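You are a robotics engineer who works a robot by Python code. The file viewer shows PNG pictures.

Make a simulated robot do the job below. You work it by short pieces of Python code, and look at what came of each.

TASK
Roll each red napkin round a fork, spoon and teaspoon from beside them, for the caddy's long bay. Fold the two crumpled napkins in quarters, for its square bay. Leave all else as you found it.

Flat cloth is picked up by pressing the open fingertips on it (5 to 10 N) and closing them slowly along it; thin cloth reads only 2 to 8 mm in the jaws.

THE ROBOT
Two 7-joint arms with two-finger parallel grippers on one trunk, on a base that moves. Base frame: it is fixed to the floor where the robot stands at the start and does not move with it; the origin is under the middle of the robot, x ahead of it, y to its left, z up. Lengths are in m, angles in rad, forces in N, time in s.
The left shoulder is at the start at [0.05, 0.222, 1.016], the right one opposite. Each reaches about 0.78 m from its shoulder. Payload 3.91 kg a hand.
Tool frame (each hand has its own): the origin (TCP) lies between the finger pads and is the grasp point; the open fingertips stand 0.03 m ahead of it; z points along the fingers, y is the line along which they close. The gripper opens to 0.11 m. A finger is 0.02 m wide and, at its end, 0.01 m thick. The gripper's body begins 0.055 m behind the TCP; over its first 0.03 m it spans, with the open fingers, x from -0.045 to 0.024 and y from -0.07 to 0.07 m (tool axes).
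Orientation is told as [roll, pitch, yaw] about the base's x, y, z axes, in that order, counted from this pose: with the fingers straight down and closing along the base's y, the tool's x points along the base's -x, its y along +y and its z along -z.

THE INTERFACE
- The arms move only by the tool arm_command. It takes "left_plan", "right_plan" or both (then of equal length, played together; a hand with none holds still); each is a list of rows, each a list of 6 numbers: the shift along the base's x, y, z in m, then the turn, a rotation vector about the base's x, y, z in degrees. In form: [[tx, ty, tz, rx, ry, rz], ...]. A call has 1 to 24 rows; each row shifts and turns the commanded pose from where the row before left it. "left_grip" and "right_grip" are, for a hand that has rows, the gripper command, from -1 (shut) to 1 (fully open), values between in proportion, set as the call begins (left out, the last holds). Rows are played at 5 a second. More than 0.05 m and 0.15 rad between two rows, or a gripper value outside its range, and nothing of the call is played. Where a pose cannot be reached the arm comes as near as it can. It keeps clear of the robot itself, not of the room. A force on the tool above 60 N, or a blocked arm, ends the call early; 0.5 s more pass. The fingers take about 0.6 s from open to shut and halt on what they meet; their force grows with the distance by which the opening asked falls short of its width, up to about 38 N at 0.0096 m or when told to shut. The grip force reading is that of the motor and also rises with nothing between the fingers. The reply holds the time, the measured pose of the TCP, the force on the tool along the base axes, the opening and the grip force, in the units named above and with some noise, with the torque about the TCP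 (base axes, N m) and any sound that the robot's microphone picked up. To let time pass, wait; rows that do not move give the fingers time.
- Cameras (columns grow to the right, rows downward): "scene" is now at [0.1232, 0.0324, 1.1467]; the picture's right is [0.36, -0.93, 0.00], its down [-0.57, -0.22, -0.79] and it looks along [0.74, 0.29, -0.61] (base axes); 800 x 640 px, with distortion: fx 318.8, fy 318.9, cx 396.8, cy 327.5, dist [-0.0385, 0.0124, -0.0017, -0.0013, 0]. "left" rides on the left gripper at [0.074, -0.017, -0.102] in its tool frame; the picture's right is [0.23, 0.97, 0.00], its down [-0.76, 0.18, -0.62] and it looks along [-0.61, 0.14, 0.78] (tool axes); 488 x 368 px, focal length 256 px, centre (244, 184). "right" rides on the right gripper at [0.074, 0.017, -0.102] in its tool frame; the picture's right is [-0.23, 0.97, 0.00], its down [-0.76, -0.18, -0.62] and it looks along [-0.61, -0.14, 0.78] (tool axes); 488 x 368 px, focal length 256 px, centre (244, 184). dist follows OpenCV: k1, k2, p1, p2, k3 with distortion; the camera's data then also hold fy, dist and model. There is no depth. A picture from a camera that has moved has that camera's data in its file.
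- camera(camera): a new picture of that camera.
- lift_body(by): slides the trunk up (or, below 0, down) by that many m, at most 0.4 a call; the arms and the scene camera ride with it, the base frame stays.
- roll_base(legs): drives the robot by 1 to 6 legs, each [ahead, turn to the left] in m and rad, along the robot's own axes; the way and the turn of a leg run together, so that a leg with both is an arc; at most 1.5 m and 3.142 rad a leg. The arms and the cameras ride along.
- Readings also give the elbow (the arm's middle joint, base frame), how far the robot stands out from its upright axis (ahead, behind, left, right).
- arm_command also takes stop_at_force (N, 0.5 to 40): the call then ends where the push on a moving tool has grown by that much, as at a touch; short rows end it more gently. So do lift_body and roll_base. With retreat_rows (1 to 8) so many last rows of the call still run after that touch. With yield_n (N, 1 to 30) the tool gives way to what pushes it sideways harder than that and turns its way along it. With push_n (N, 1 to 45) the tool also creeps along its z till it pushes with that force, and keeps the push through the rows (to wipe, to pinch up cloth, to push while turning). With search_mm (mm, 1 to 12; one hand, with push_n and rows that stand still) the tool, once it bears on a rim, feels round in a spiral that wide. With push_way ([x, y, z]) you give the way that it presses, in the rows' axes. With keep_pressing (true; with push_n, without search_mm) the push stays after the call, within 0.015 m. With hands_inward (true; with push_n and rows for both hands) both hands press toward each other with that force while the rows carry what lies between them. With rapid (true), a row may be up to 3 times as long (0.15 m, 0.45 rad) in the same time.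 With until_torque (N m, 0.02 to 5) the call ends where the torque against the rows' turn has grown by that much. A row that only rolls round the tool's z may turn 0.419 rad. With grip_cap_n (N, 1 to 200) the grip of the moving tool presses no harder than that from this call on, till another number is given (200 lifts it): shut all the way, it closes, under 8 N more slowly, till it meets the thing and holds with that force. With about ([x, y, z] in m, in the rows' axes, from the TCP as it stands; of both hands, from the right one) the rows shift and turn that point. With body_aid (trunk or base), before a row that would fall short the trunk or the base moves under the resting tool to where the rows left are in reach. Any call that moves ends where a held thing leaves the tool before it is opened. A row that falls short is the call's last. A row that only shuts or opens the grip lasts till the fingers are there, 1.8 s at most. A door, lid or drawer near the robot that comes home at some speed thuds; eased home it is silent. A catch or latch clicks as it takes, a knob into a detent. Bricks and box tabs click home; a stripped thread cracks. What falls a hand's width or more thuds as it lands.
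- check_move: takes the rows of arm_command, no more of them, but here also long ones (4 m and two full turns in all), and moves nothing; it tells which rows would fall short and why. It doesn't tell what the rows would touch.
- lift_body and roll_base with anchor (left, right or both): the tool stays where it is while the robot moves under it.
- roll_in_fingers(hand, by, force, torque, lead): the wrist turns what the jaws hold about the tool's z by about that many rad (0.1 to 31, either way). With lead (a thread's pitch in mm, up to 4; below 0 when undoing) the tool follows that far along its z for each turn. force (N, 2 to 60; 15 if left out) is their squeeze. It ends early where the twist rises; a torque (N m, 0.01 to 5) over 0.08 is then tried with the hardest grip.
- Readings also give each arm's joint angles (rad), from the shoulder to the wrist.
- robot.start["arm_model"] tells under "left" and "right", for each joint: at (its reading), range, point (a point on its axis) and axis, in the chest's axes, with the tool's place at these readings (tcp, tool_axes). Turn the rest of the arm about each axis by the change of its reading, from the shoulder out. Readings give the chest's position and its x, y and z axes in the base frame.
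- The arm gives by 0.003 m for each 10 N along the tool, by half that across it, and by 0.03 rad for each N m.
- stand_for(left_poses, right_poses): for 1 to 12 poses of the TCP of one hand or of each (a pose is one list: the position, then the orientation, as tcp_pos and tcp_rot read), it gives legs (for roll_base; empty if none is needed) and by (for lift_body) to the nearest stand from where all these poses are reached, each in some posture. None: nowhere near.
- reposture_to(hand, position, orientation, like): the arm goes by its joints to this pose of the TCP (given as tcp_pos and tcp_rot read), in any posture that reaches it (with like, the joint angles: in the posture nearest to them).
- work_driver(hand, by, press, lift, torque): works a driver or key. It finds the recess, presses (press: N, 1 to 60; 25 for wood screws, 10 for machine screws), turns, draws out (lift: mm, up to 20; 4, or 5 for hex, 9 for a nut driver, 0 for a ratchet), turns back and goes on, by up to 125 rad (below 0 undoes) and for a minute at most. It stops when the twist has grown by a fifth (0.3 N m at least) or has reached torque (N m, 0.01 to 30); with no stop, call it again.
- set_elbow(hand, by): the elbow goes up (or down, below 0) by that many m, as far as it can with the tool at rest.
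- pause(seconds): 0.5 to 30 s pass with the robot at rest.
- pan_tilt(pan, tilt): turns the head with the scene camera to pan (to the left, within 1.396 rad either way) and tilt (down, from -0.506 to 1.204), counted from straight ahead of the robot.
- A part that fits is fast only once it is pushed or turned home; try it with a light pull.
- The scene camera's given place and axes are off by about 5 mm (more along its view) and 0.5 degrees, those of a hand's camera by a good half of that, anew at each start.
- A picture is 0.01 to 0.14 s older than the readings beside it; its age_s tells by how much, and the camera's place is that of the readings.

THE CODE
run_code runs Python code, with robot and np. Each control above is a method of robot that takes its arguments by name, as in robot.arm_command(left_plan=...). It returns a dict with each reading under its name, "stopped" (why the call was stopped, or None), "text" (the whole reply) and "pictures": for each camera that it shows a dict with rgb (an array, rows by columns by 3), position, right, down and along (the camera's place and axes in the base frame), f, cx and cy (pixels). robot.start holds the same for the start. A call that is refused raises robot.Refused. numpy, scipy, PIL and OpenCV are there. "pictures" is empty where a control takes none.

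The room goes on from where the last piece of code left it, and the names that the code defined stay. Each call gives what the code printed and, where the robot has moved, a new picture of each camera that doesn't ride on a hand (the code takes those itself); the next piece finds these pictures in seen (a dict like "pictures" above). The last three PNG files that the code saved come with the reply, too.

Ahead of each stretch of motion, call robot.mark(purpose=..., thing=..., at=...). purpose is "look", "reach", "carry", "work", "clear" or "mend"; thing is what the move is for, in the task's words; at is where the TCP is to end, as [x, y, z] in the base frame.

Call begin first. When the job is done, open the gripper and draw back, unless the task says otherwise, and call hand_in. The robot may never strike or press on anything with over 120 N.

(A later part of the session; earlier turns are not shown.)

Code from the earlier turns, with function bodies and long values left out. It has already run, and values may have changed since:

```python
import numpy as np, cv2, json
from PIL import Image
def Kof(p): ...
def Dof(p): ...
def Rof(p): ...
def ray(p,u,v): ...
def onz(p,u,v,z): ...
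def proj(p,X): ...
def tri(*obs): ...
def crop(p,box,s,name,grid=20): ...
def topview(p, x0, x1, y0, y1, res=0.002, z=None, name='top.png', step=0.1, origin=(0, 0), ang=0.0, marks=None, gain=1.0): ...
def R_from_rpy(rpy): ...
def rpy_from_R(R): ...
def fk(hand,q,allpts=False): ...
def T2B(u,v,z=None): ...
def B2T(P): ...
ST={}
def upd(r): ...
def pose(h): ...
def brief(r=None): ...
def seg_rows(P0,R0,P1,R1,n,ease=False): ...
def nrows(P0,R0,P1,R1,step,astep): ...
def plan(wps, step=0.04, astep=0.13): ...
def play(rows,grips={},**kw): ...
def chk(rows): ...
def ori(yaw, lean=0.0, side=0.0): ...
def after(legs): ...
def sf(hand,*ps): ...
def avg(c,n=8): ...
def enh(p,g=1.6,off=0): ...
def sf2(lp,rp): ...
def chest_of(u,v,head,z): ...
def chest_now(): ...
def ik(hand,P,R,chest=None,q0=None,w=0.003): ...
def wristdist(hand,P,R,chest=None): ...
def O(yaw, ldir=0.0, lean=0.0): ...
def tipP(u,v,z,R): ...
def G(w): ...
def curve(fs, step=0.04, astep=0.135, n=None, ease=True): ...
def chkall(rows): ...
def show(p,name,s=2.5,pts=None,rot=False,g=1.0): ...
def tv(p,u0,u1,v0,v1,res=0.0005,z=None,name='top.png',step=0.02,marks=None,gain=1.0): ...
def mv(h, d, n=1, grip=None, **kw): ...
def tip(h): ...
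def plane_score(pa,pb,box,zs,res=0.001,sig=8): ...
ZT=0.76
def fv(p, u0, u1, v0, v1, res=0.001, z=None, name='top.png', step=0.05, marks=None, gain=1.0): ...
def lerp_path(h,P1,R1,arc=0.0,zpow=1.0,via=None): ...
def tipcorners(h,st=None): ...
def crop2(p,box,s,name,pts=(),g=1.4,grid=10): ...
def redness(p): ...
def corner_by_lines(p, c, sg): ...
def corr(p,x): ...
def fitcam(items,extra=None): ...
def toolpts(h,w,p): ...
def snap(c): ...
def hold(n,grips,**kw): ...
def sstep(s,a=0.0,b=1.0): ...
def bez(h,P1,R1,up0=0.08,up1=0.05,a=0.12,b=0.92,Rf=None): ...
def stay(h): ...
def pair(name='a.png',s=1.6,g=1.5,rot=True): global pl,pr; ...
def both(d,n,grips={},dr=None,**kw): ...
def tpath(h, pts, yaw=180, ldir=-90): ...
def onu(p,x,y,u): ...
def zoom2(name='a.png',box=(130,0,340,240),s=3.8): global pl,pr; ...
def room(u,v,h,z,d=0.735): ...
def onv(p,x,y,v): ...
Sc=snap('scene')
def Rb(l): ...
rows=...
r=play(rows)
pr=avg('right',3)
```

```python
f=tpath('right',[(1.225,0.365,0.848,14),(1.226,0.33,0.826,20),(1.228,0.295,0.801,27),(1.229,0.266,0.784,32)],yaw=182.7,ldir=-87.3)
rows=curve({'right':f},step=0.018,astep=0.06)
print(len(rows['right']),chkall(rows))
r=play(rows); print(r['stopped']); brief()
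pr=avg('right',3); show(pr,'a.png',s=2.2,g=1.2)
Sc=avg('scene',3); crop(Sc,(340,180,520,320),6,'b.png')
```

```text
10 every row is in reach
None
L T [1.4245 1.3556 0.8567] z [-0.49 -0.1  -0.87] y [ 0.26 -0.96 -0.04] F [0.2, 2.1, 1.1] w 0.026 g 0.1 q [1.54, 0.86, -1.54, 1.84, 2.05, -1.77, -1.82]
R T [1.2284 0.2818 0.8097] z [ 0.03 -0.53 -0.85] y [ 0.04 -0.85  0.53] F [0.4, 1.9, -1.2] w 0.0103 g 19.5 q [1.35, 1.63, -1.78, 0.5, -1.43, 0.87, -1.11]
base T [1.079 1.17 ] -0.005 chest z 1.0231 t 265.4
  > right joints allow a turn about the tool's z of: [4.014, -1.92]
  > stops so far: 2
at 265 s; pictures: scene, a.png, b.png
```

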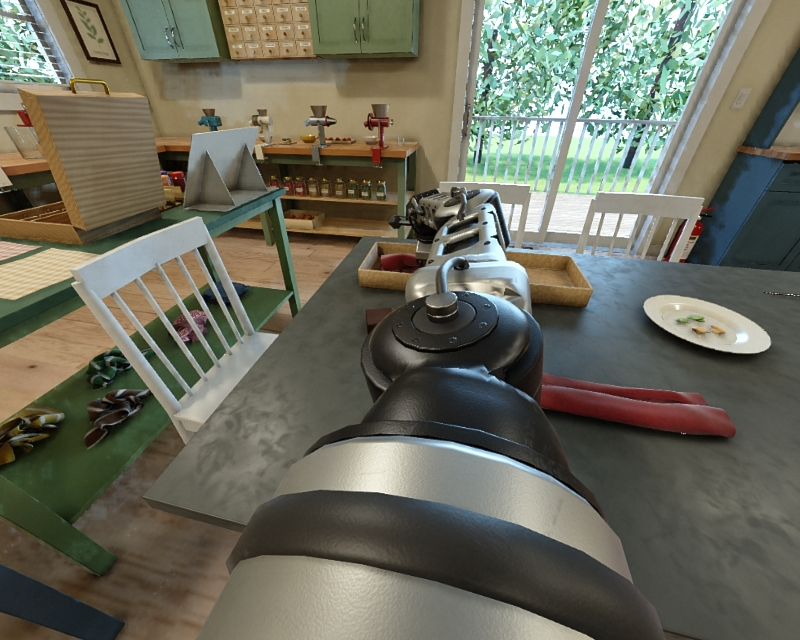

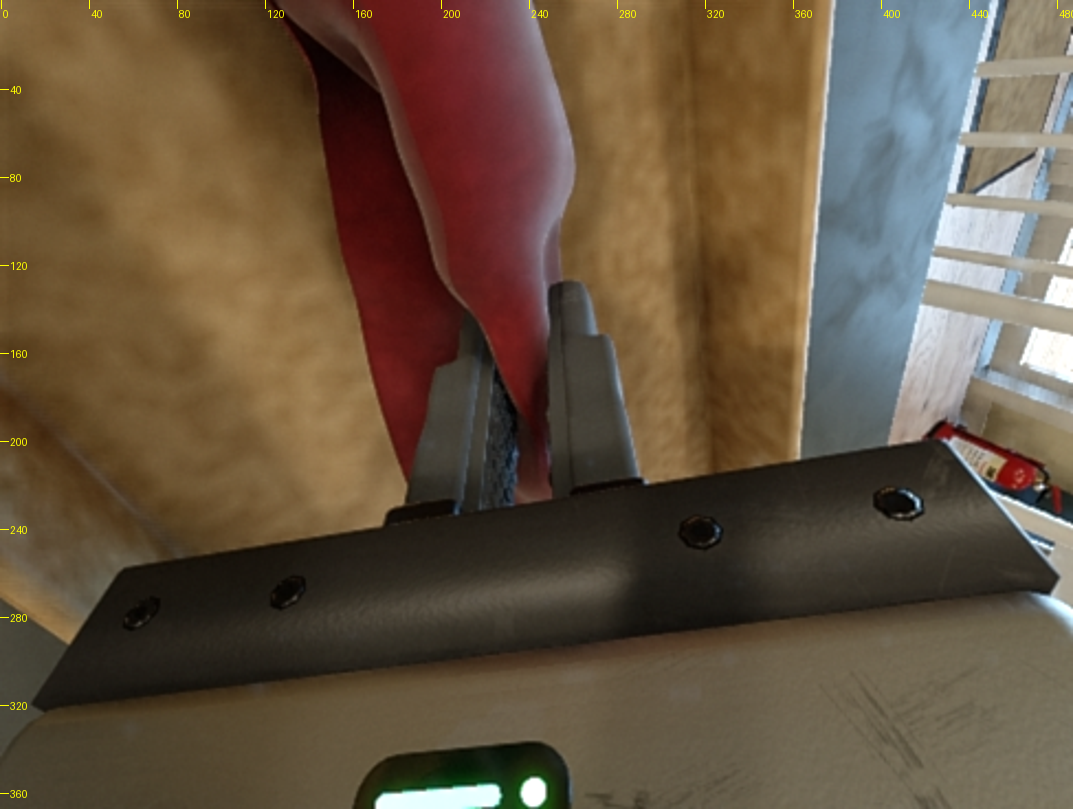

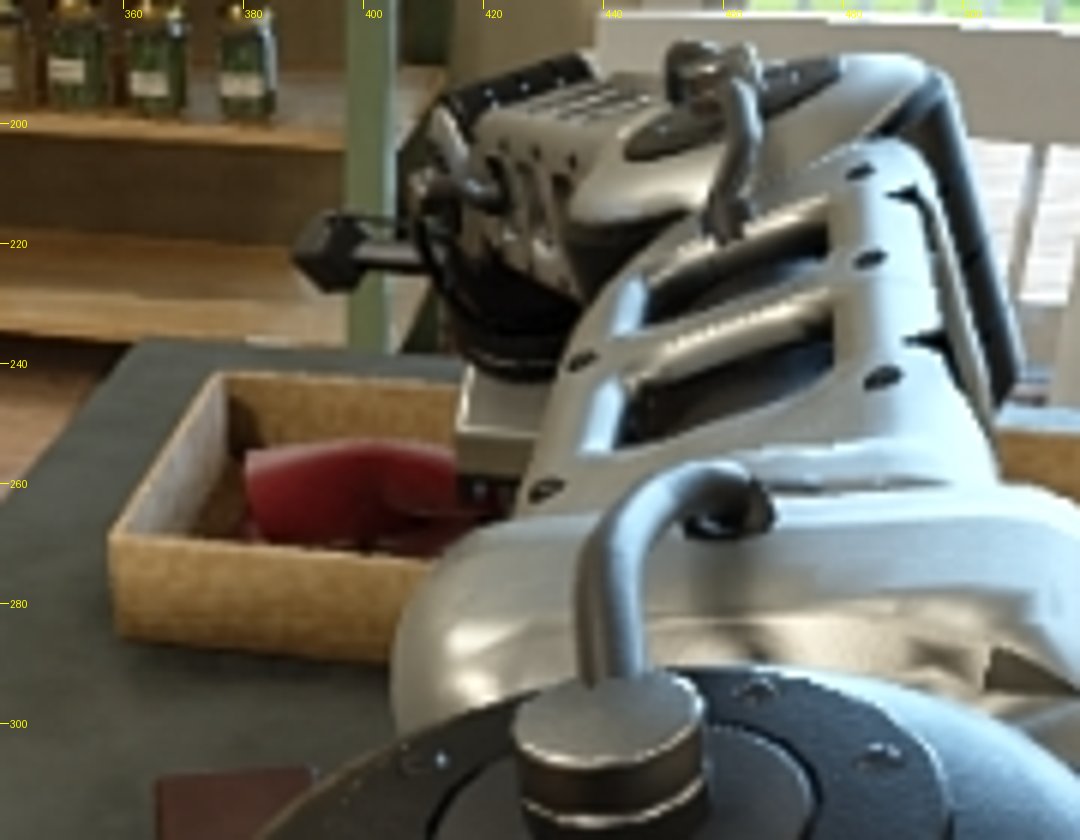

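```python
robot.mark(purpose='clear',thing='right red roll in the long bay',at=[float(x) for x in tipP(1.225,0.33,0.875,Rb(20))])
r=hold(3,{'right':G(0.038)}); print(r['stopped']); brief()
p1=snap('right')
f=tpath('right',[(1.228,0.285,0.815,31),(1.226,0.33,0.875,22)],yaw=182.7,ldir=-87.3)
rows=curve({'right':f},step=0.02,astep=0.06)
r=play(rows); print(r['stopped']); brief()
pr=avg('right',3)
im=Image.fromarray(np.hstack([np.clip(p['rgb'][:270]*1.2,0,255).astype(np.uint8) for p in (p1,pr)])); im.resize((int(im.width*1.6),int(im.height*1.6)),Image.BICUBIC).save('a.png')
fv(pr,1.0,1.42,0.12,0.45,0.0005,z=0.775,name='b.png',step=0.05,gain=1.2)
```

```text
None
L T [1.4245 1.3556 0.8566] z [-0.49 -0.1  -0.87] y [ 0.26 -0.96 -0.04] F [0.1, 2.1, 1.1] w 0.026 g 0.1 q [1.54, 0.85, -1.54, 1.84, 2.05, -1.77, -1.82]
R T [1.2287 0.2819 0.8097] z [ 0.03 -0.53 -0.85] y [ 0.04 -0.85  0.53] F [0.3, 1.6, 0.4] w 0.0384 g 0.1 q [1.35, 1.63, -1.78, 0.5, -1.42, 0.87, -1.11]
base T [1.079 1.17 ] -0.005 chest z 1.0231 t 266.4
  > left_mean force: [0.2, 2.13, 1.05]
  > right_mean force: [0.48, 1.61, -0.16]
  > right joints allow a turn about the tool's z of: [4.014, -1.92]
  > stops so far: 2
None
L T [1.4244 1.3557 0.8566] z [-0.49 -0.1  -0.87] y [ 0.26 -0.96 -0.04] F [-0.6, 1.5, 1.1] w 0.026 g 0.1 q [1.54, 0.85, -1.54, 1.84, 2.05, -1.78, -1.82]
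R T [1.2246 0.3412 0.9034] z [ 0.02 -0.38 -0.93] y [ 0.04 -0.92  0.38] F [0.3, 1.3, -1.0] w 0.0384 g 0.1 q [1.41, 1.83, -1.25, 0.88, -1.85, 1.39, -1.0]
base T [1.079 1.17 ] -0.005 chest z 1.0216 t 268.2
  > right joints allow a turn about the tool's z of: [4.014, -1.92]
  > stops so far: 2
at 268 s; pictures: scene, a.png, b.png
```

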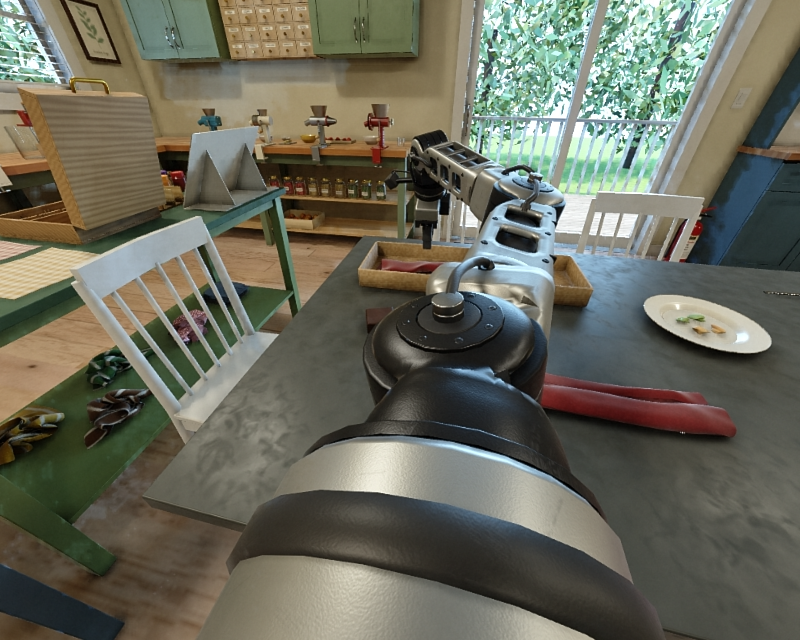

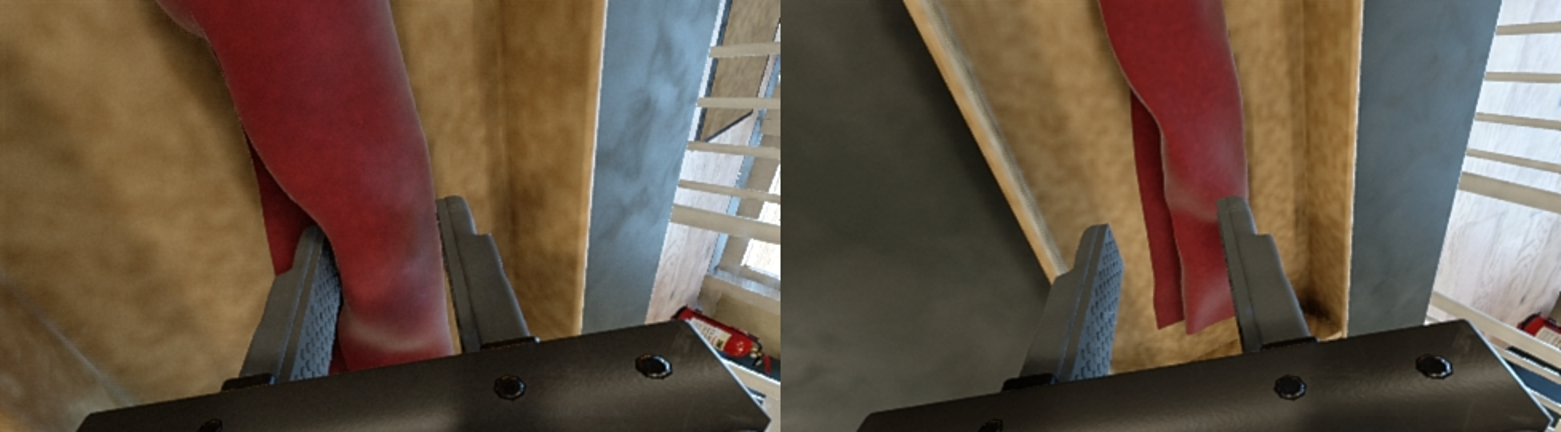

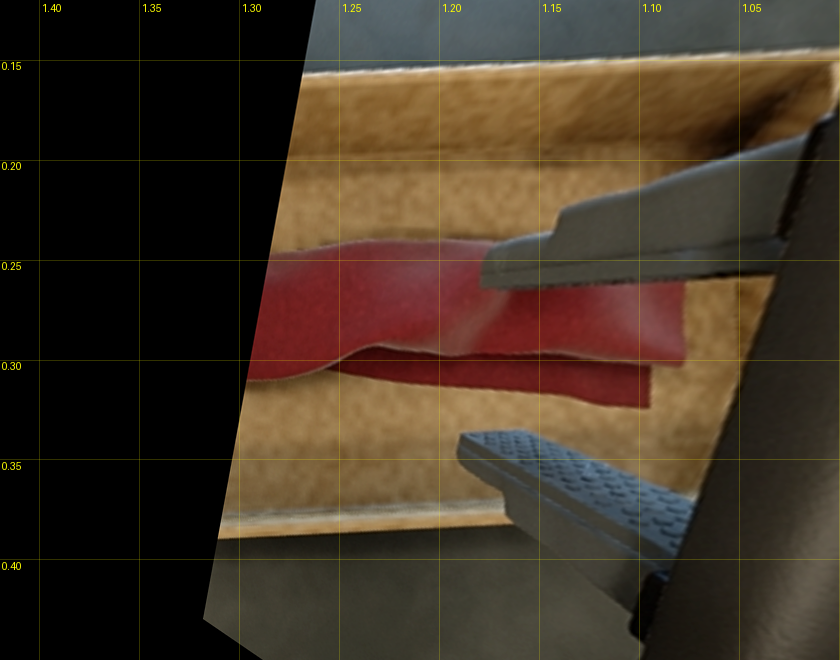

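```python
Sc=avg('scene',4); fv(Sc,0.65,1.10,0.55,0.80,0.0005,z=0.775,name='a.png',step=0.05,gain=1.2)
Rg=O(180)
rows=curve({'right':bez('right',tipP(0.865,0.69,0.81,Rg),Rg,[0,0.08,0.05],[0.0,-0.05,0.1])},step=0.045)
print(len(rows['right']),chkall(rows))
P=tipP(0.865,0.69,0.763,Rg)
for du in (0,-0.1,-0.15,-0.2):
    ch=chest_of(1.079+du,1.17,0,1.022)
    for q in (ST['right_joint angles'],[2.4,2.2,-1.2,1.9,-1.6,1.0,0],[2.0,2.5,-1.2,1.9,-1.9,1.5,0]):
        s=ik('right',P,Rg,ch,q); print(du,np.round(s[0],2),round(s[1],4))
```

```text
13 every row is in reach
0 [ 0.48  2.54 -2.54  1.92  0.27  0.5  -2.56] 0.0077
0 [ 0.48  2.54 -2.54  1.92  0.27  0.5  -2.56] 0.0077
0 [ 0.48  2.54 -2.54  1.92  0.27  0.5  -2.56] 0.0077
-0.1 [ 0.27  2.54 -2.25  2.17  0.4   0.36 -2.49] 0.001
-0.1 [ 0.27  2.54 -2.25  2.17  0.39  0.36 -2.49] 0.0012
-0.1 [ 0.27  2.54 -2.25  2.17  0.39  0.36 -2.48] 0.0012
-0.15 [ 0.15  2.54 -2.05  2.26  0.43  0.3  -2.38] 0.0013
-0.15 [ 0.16  2.54 -2.05  2.26  0.42  0.3  -2.37] 0.0016
-0.15 [ 0.16  2.54 -2.05  2.26  0.42  0.3  -2.37] 0.0017
-0.2 [ 0.03  2.54 -1.84  2.32  0.49  0.26 -2.27] 0.0022
-0.2 [ 0.04  2.54 -1.84  2.32  0.45  0.26 -2.23] 0.0028
-0.2 [ 0.04  2.54 -1.84  2.32  0.45  0.26 -2.23] 0.0029
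at 268 s; pictures: scene, a.png
```

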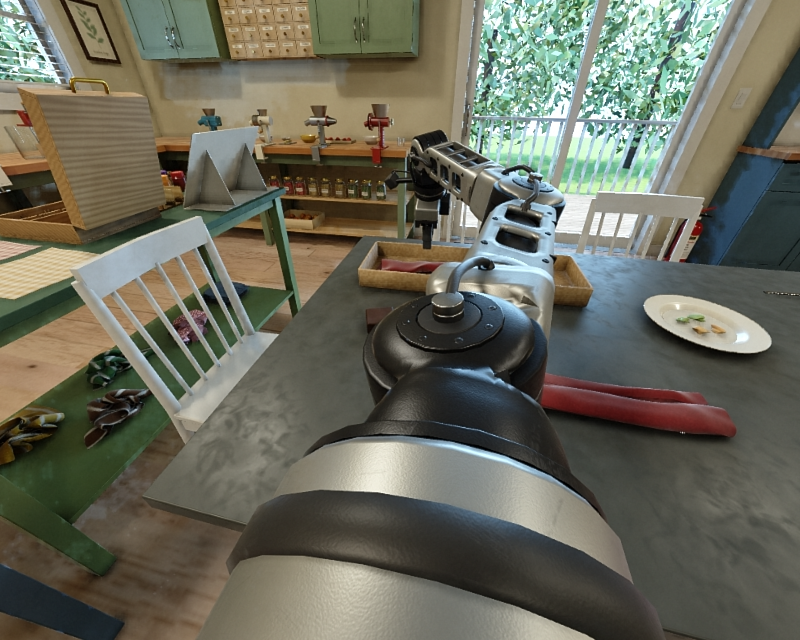

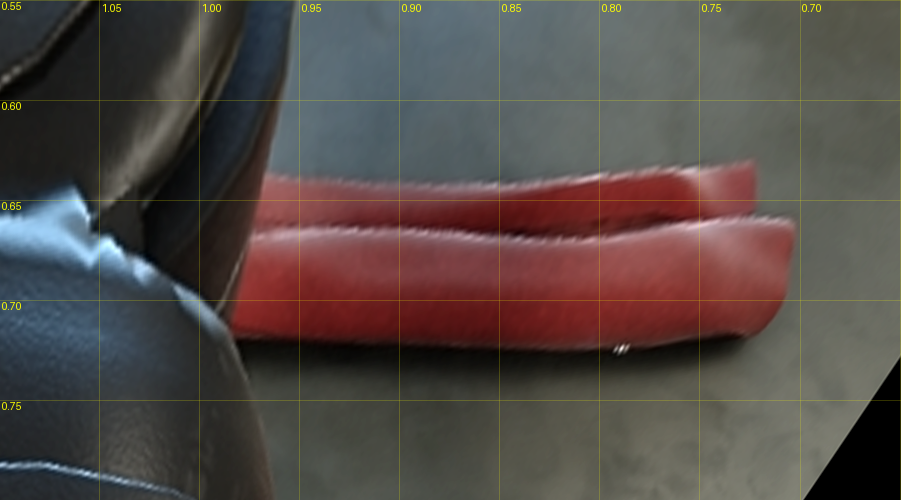

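```python
Sc=avg('scene',10); crop(Sc,(620,380,750,450),11,'a.png',grid=10)
```

```text
at 268 s; pictures: a.png
```

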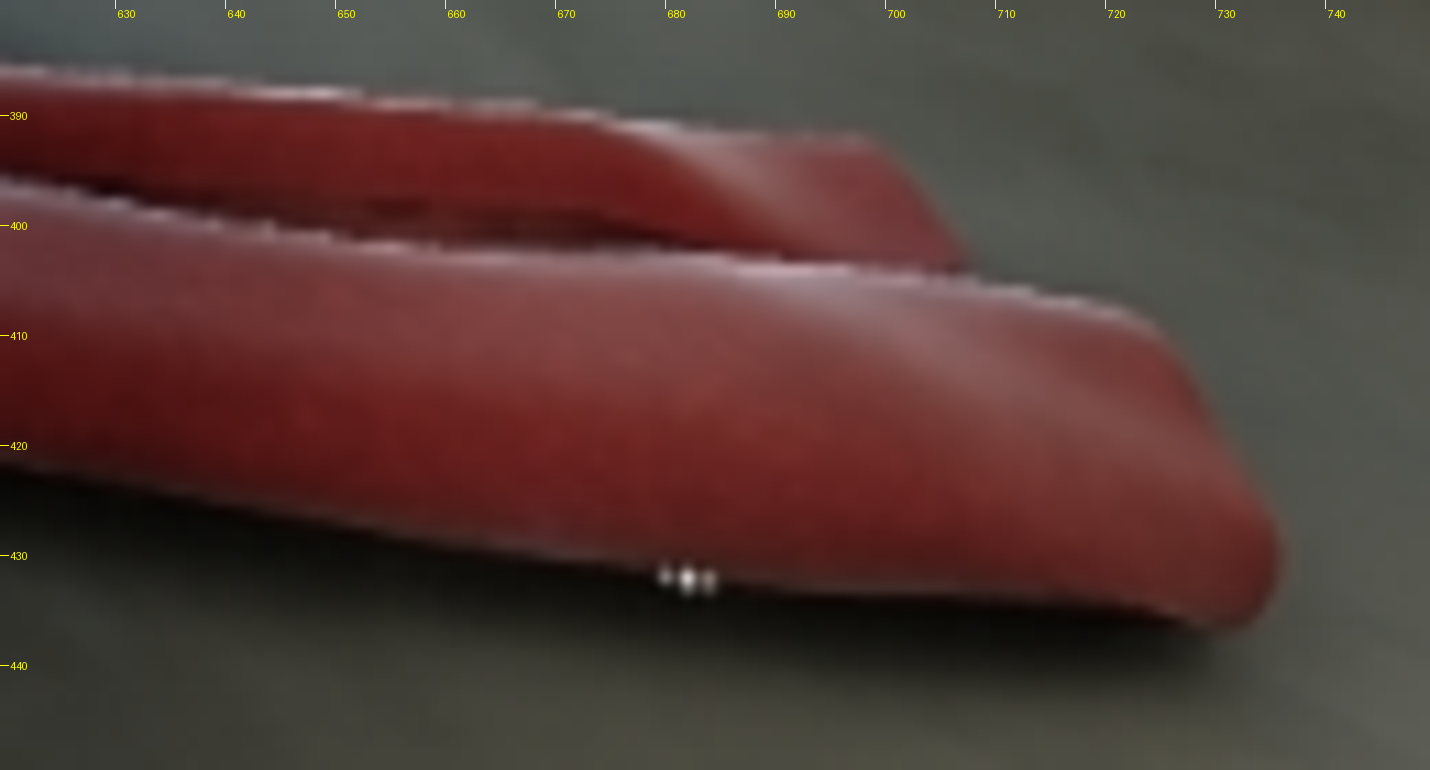

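```python
robot.mark(purpose='reach',thing='left red roll',at=[float(x) for x in tipP(0.868,0.688,0.763,Rg)])
r=upd(robot.roll_base(legs=[[-0.35,0.0]])); print(r['stopped']); brief()
rows=curve({'right':bez('right',tipP(0.868,0.688,0.815,Rg),Rg,[0,0.08,0.02],[0.0,-0.03,0.07])},step=0.04)
print(len(rows['right']),chkall(rows))
r=play(rows,{'right':G(0.085)}); print(r['stopped']); brief(); print(B2T(ST['right_elbow']))
pr=avg('right',3); show(pr,'a.png',s=2.2,g=1.5)
fv(pr,0.72,0.98,0.58,0.78,0.0003,z=0.775,name='b.png',step=0.02,gain=1.5)
```

```text
None
L T [1.0768 1.3579 0.8565] z [-0.49 -0.1  -0.87] y [ 0.26 -0.96 -0.04] F [-1.5, 1.3, 0.0] w 0.026 g 0.0 q [1.54, 0.86, -1.54, 1.84, 2.05, -1.78, -1.82]
R T [0.8787 0.3428 0.903 ] z [ 0.02 -0.38 -0.93] y [ 0.05 -0.92  0.38] F [-0.2, 0.8, -0.8] w 0.0384 g 0.1 q [1.41, 1.83, -1.25, 0.88, -1.85, 1.39, -1.0]
base T [0.733 1.174] -0.008 chest z 1.0216 t 270.5
  > stops so far: 2
11 every row is in reach
None
L T [1.0761 1.3579 0.8564] z [-0.49 -0.1  -0.87] y [ 0.26 -0.96 -0.04] F [0.2, 1.7, 0.3] w 0.026 g 0.1 q [1.54, 0.85, -1.54, 1.84, 2.05, -1.77, -1.82]
R T [0.8676 0.6881 0.8448] z [ 0. -0. -1.] y [ 0. -1.  0.] F [0.2, -1.0, 2.0] w 0.0849 g 0.1 q [1.54, 2.37, -1.51, 2.3, -1.53, 1.58, -0.08]
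base T [0.733 1.174] -0.008 chest z 1.0224 t 273.2
  > right joints allow a turn about the tool's z of: [2.967, -2.793]
  > stops so far: 2
[0.5818497  0.72863978 1.03      ]
at 273 s; pictures: scene, a.png, b.png
```

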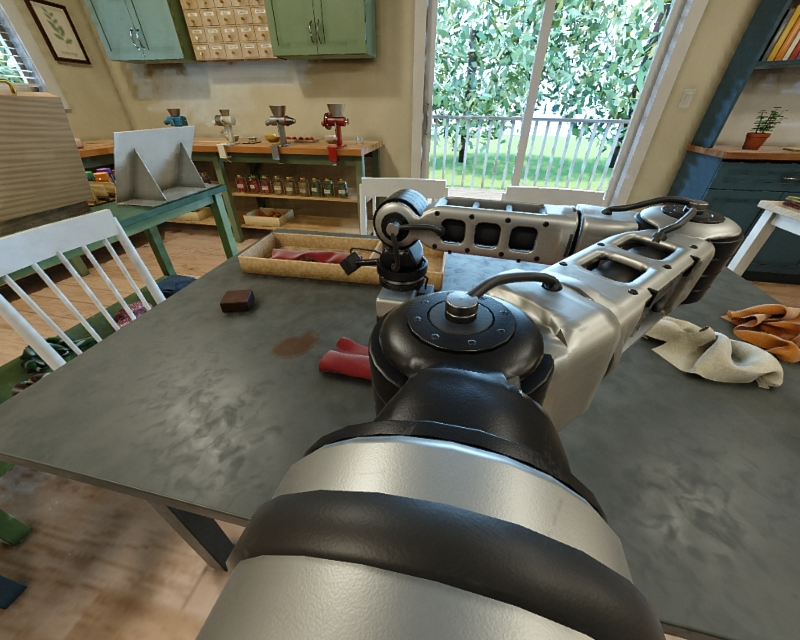

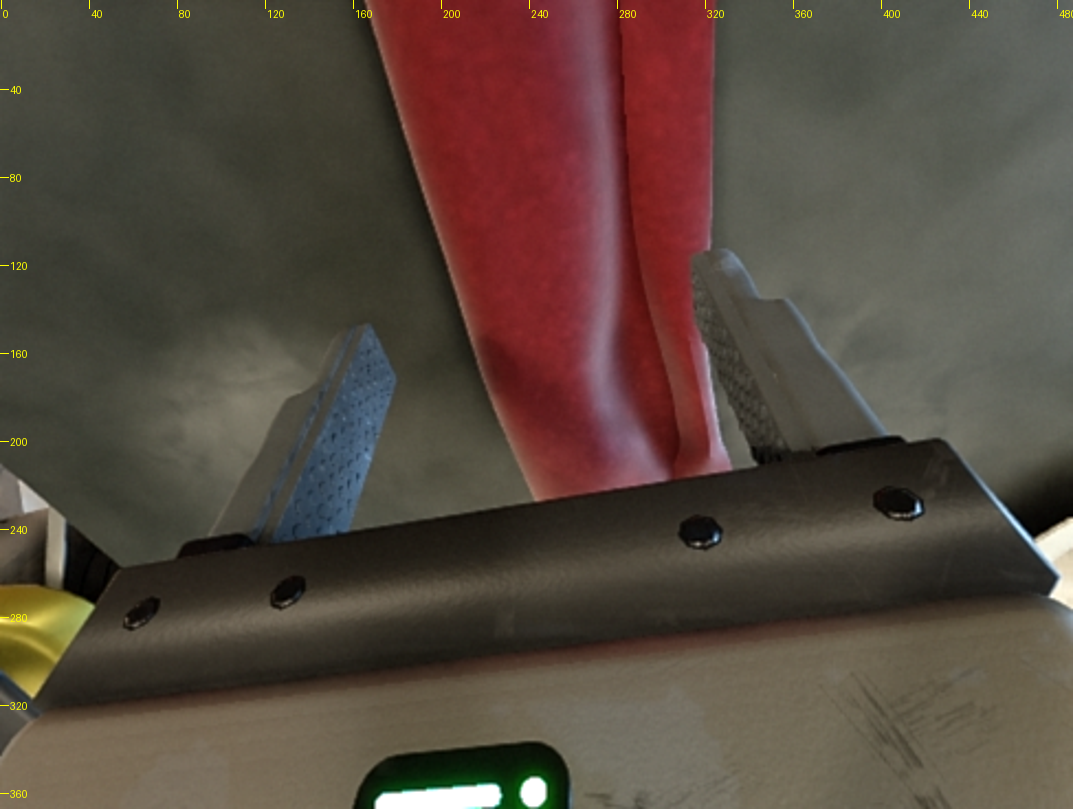

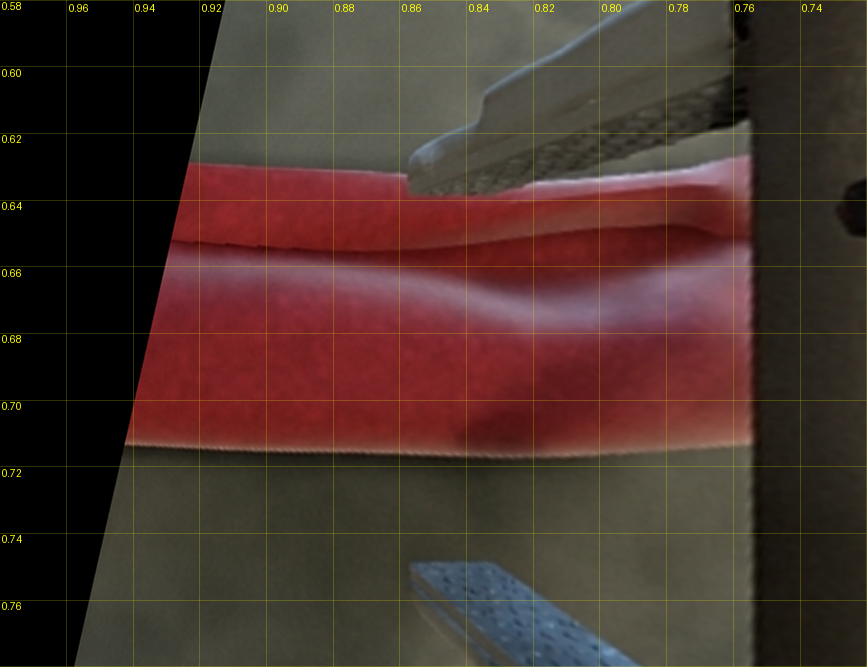

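```python
rows=plan({'right':[(tipP(0.868,0.698,0.79,Rg),Rg),(tipP(0.868,0.6975,0.771,Rg),Rg),(tipP(0.868,0.6955,0.7635,Rg),Rg)]},step=[0.014,0.01,0.004])
r=play(rows,{'right':G(0.062)}); print(r['stopped']); brief()
p1=snap('right'); show(p1,'a.png',s=2.2,g=1.6)
```

```text
None
L T [1.0762 1.3579 0.8566] z [-0.49 -0.1  -0.87] y [ 0.26 -0.96 -0.04] F [0.0, 1.7, 0.7] w 0.026 g 0.0 q [1.54, 0.85, -1.54, 1.84, 2.05, -1.78, -1.82]
R T [0.8679 0.6956 0.7937] z [-0. -0. -1.] y [-0.01 -1.    0.  ] F [-0.1, 0.8, 2.5] w 0.062 g 0.6 q [1.53, 2.35, -1.71, 2.32, -1.67, 1.43, -0.03]
base T [0.733 1.174] -0.008 chest z 1.0217 t 274.7
  > right joints allow a turn about the tool's z of: [2.967, -2.967]
  > stops so far: 2
at 275 s; pictures: scene, a.png
```

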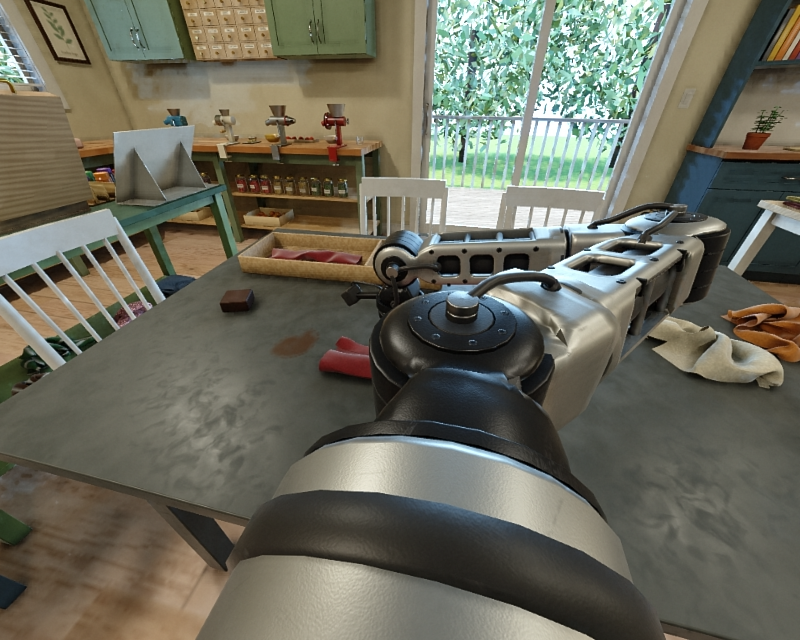

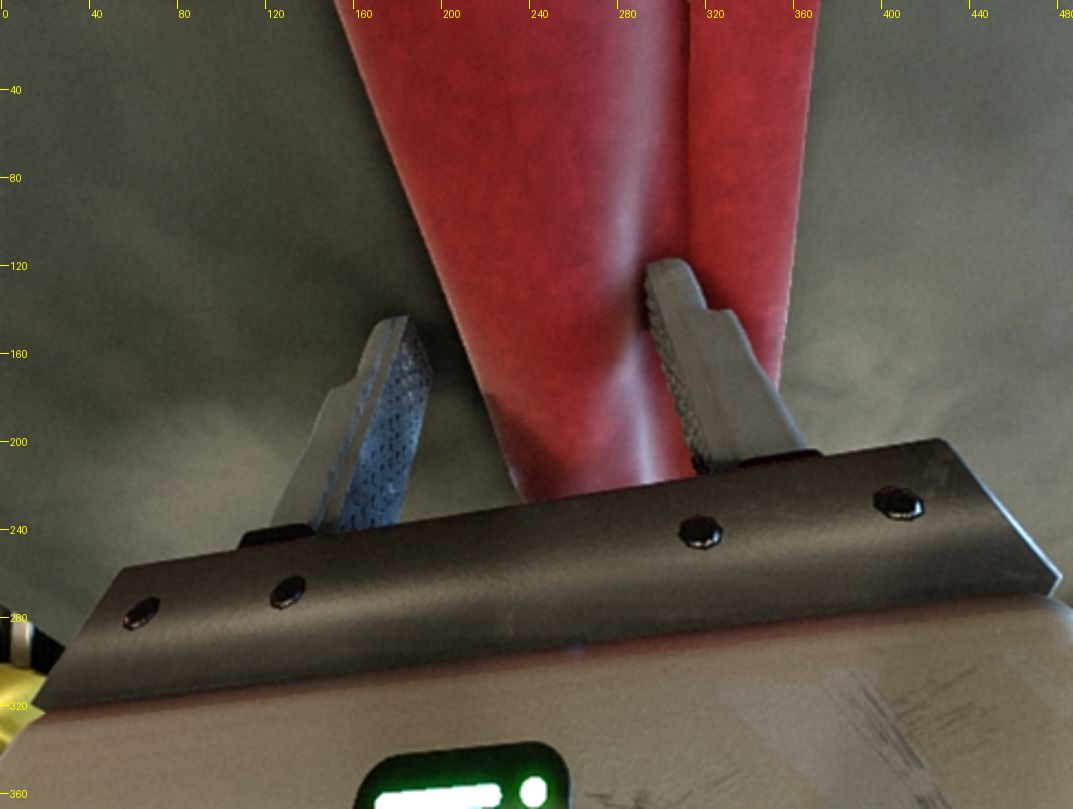

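```python
r=hold(4,{'right':-1},grip_cap_n=13); print(r['stopped']); brief()
p2=snap('right'); show(p2,'a.png',s=2.2,g=1.6)
```

```text
None
L T [1.0761 1.358  0.8565] z [-0.49 -0.1  -0.87] y [ 0.26 -0.96 -0.04] F [0.1, 1.6, 0.7] w 0.026 g 0.1 q [1.54, 0.85, -1.54, 1.84, 2.05, -1.78, -1.82]
R T [0.8676 0.6953 0.794 ] z [ 0. -0. -1.] y [-0. -1.  0.] F [0.0, -0.6, 4.0] w 0.0143 g 10.5 q [1.53, 2.36, -1.71, 2.31, -1.66, 1.42, -0.04]
base T [0.733 1.174] -0.008 chest z 1.0217 t 279.2
  > left_mean force: [0.03, 1.6, 0.71]
  > right_mean force: [0.1, -0.28, 2.1]
  > right joints allow a turn about the tool's z of: [2.967, -2.967]
  > stops so far: 2
at 279 s; pictures: scene, a.png
```

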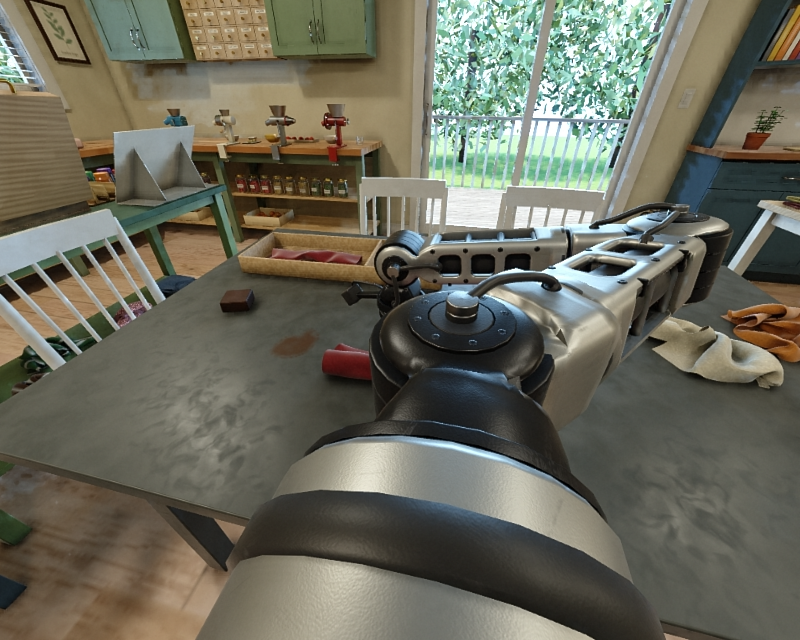

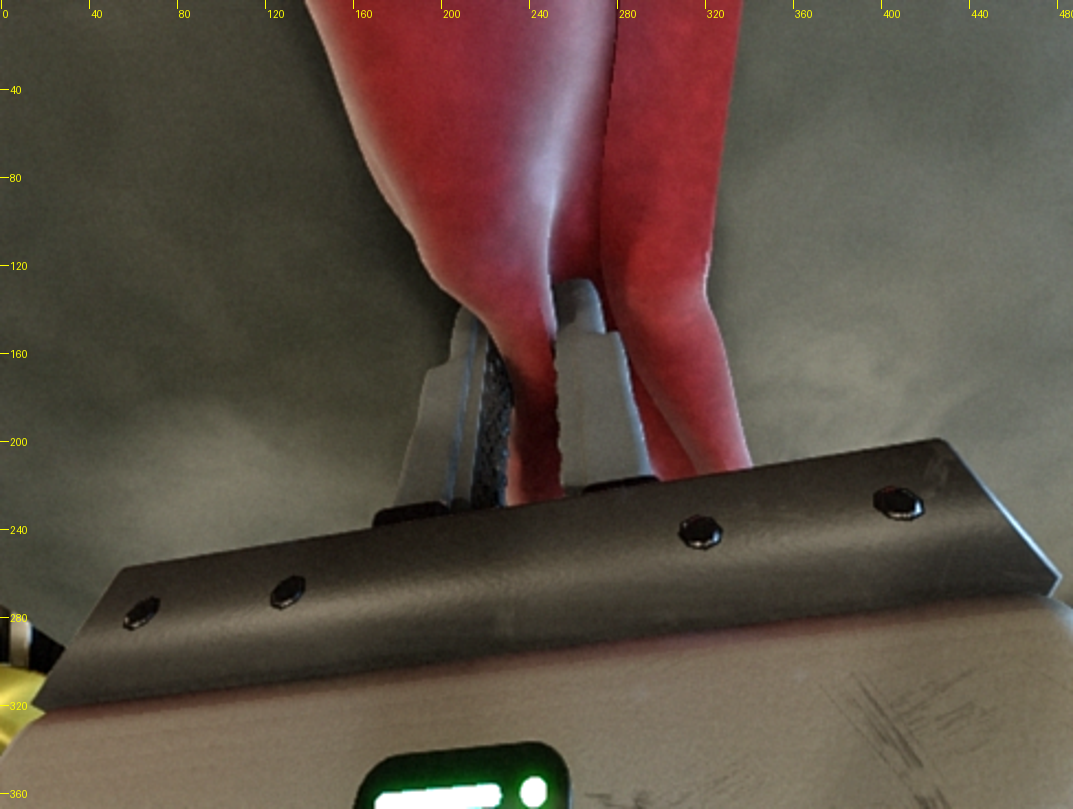

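```python
robot.mark(purpose='carry',thing='left red roll to the long bay',at=[float(x) for x in tipP(1.215,0.335,0.775,Rb(20))])
rows=curve({'right':bez('right',tipP(0.925,0.46,0.872,Rb(6)),Rb(6),0.13,[-0.02,0.12,0.01],a=0.3,b=1.0)},step=0.03)
print(len(rows['right']),chkall(rows))
r=play(rows,{'right':-1},grip_cap_n=22); print(r['stopped']); brief()
pr=avg('right',3); show(pr,'a.png',s=2.2,g=1.4)
Sc=avg('scene',3); crop(Sc,(230,170,530,400),4.5,'b.png')
```

```text
12 every row is in reach
None
L T [1.0762 1.3579 0.8566] z [-0.49 -0.1  -0.87] y [ 0.26 -0.96 -0.04] F [-0.7, 1.4, 1.2] w 0.026 g 0.2 q [1.55, 0.86, -1.55, 1.84, 2.05, -1.77, -1.82]
R T [0.9255 0.4633 0.9015] z [ 0.   -0.1  -0.99] y [ 0.05 -0.99  0.1 ] F [0.1, 1.3, -1.4] w 0.0113 g 17.1 q [1.33, 1.91, -1.21, 1.28, -1.62, 1.66, -0.68]
base T [0.733 1.174] -0.008 chest z 1.021 t 282.1
  > right joints allow a turn about the tool's z of: [3.665, -2.269]
  > stops so far: 2
at 283 s; pictures: scene, a.png, b.png
```

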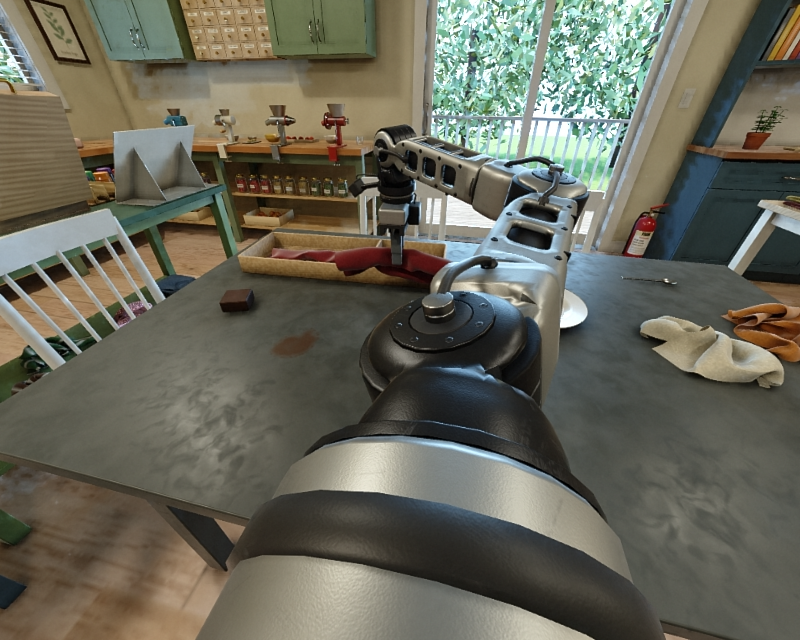

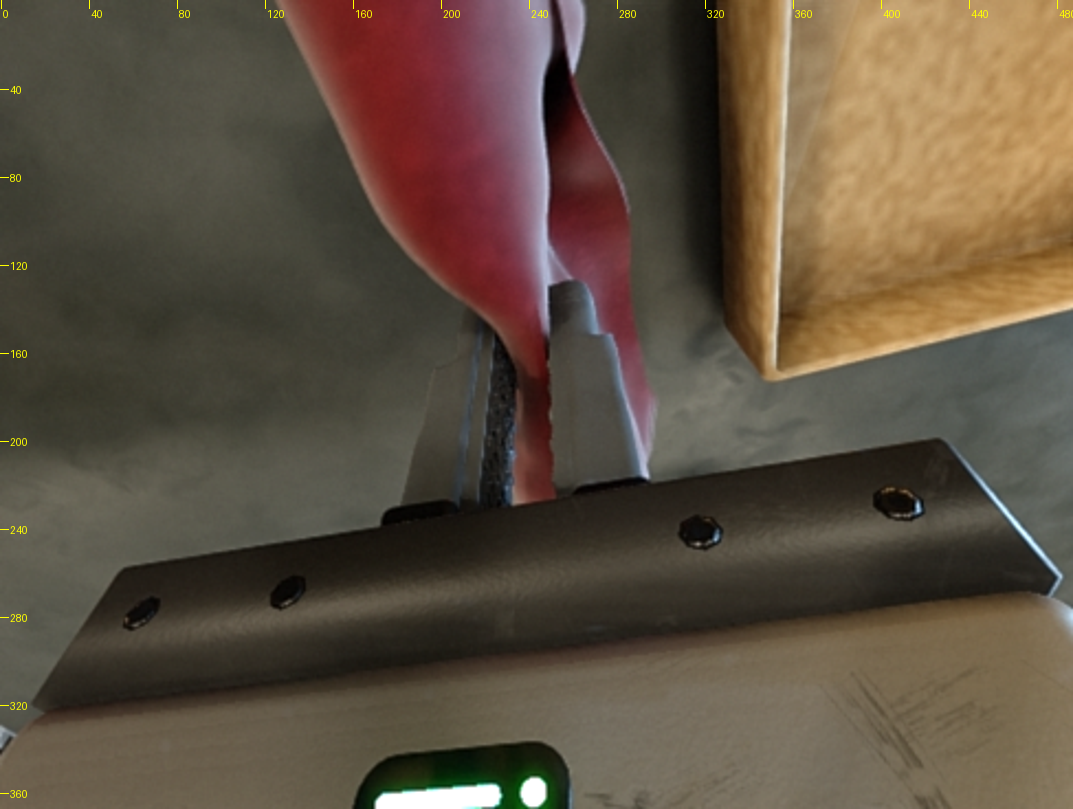

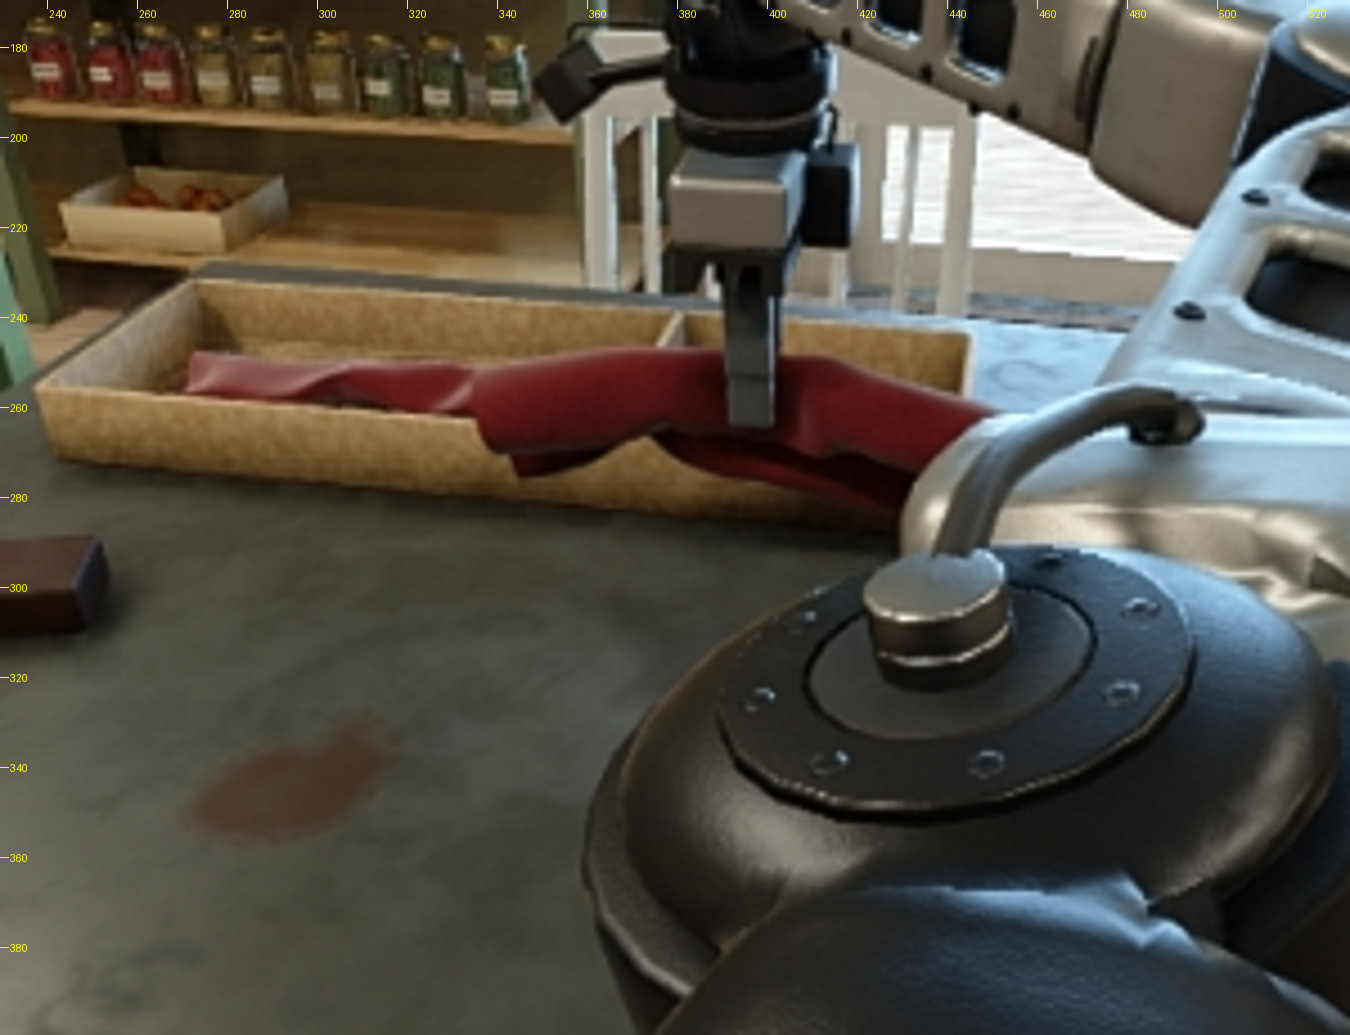

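```python
r=upd(robot.roll_base(legs=[[0.345,0.0]])); print(r['stopped']); brief()
pr=avg('right',3); show(pr,'a.png',s=2.2,g=1.3)
fv(pr,1.0,1.42,0.15,0.55,0.0006,z=0.78,name='b.png',step=0.05,gain=1.2)
print([round(wristdist('right',tipP(1.218,v,z,Rb(l)),Rb(l)),3) for v,z,l in [(0.385,0.835,8),(0.35,0.815,12),(0.328,0.778,16)]])
```

```text
None
L T [1.4199 1.3564 0.8567] z [-0.49 -0.1  -0.87] y [ 0.26 -0.96 -0.04] F [-1.3, 0.2, 0.0] w 0.026 g 0.1 q [1.55, 0.85, -1.55, 1.84, 2.05, -1.77, -1.82]
R T [1.269  0.4617 0.9013] z [ 0.   -0.1  -0.99] y [ 0.04 -0.99  0.1 ] F [-0.1, 0.9, -2.2] w 0.0059 g 21.1 q [1.32, 1.9, -1.21, 1.27, -1.61, 1.66, -0.67]
base T [1.079 1.169] -0.004 chest z 1.021 t 296.0
  > stops so far: 2
[0.543, 0.561, 0.569]
at 296 s; pictures: scene, a.png, b.png
```

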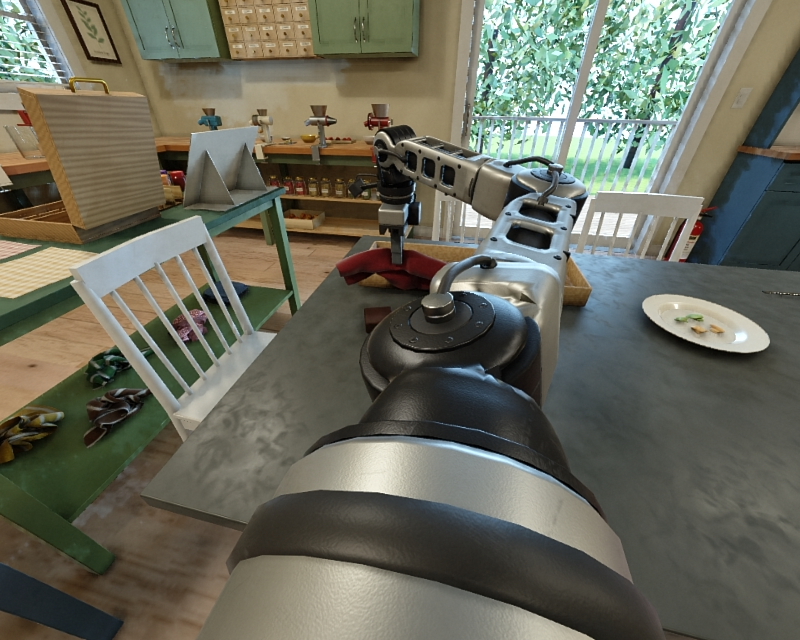

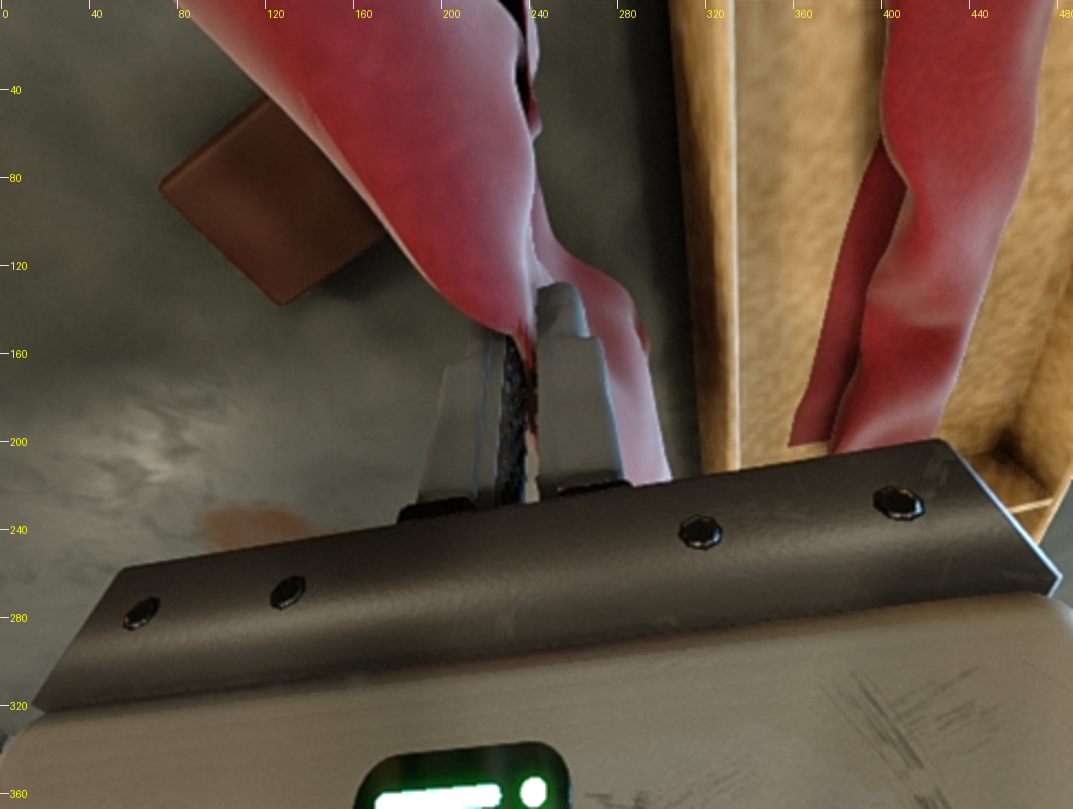

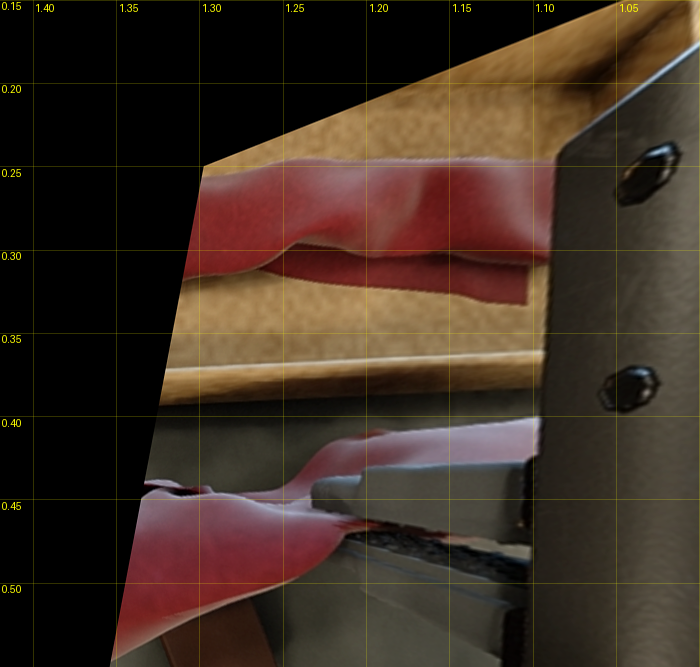

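```python
print(r['text'][:1500])
Sc=avg('scene',10); crop(Sc,(320,220,480,340),8,'a.png',grid=10)
fv(Sc,0.3,1.1,0.35,0.97,0.0008,name='b.png',step=0.1,gain=1.3)
```

```text
time_s: 296.0
left_tcp_pos: [1.5928, 1.4101, 0.8567]
left_tcp_rot: [-0.045, -0.52, -2.639]
left_ft_force: [-1.3, 0.2, 0.0]
left_moment: [-0.07, -0.12, -0.17]
left_width: 0.026
left_finger_force: 0.1
left_joint angles: [1.552, 0.853, -1.546, 1.84, 2.054, -1.772, -1.824]
left_elbow: [1.4601, 1.635, 1.018]
right_tcp_pos: [1.6363, 0.5038, 0.9013]
right_tcp_rot: [0.101, -0.004, -2.882]
right_ft_force: [-0.1, 0.9, -2.2]
right_moment: [-0.09, -0.1, -0.05]
right_width: 0.0059
right_finger_force: 21.1
right_joint angles: [1.323, 1.904, -1.208, 1.272, -1.613, 1.656, -0.672]
right_elbow: [1.378, 0.653, 1.048]
trunk travel left (down, up): [-0.263, 0.219]
robot x, y, heading: [1.2996, 1.1539, 0.211]
stands out: [0.49, 0.29, 0.5, 0.76]
chest position: [1.296, 1.1564, 1.021]
chest axes: [[0.9778, 0.2097, 0.0001], [-0.2097, 0.9778, 0.0002], [-0.0001, -0.0002, 1.0]]
head pan, tilt: [-1.351, 0.621]
stops so far: 2
at 297 s; pictures: a.png, b.png
```

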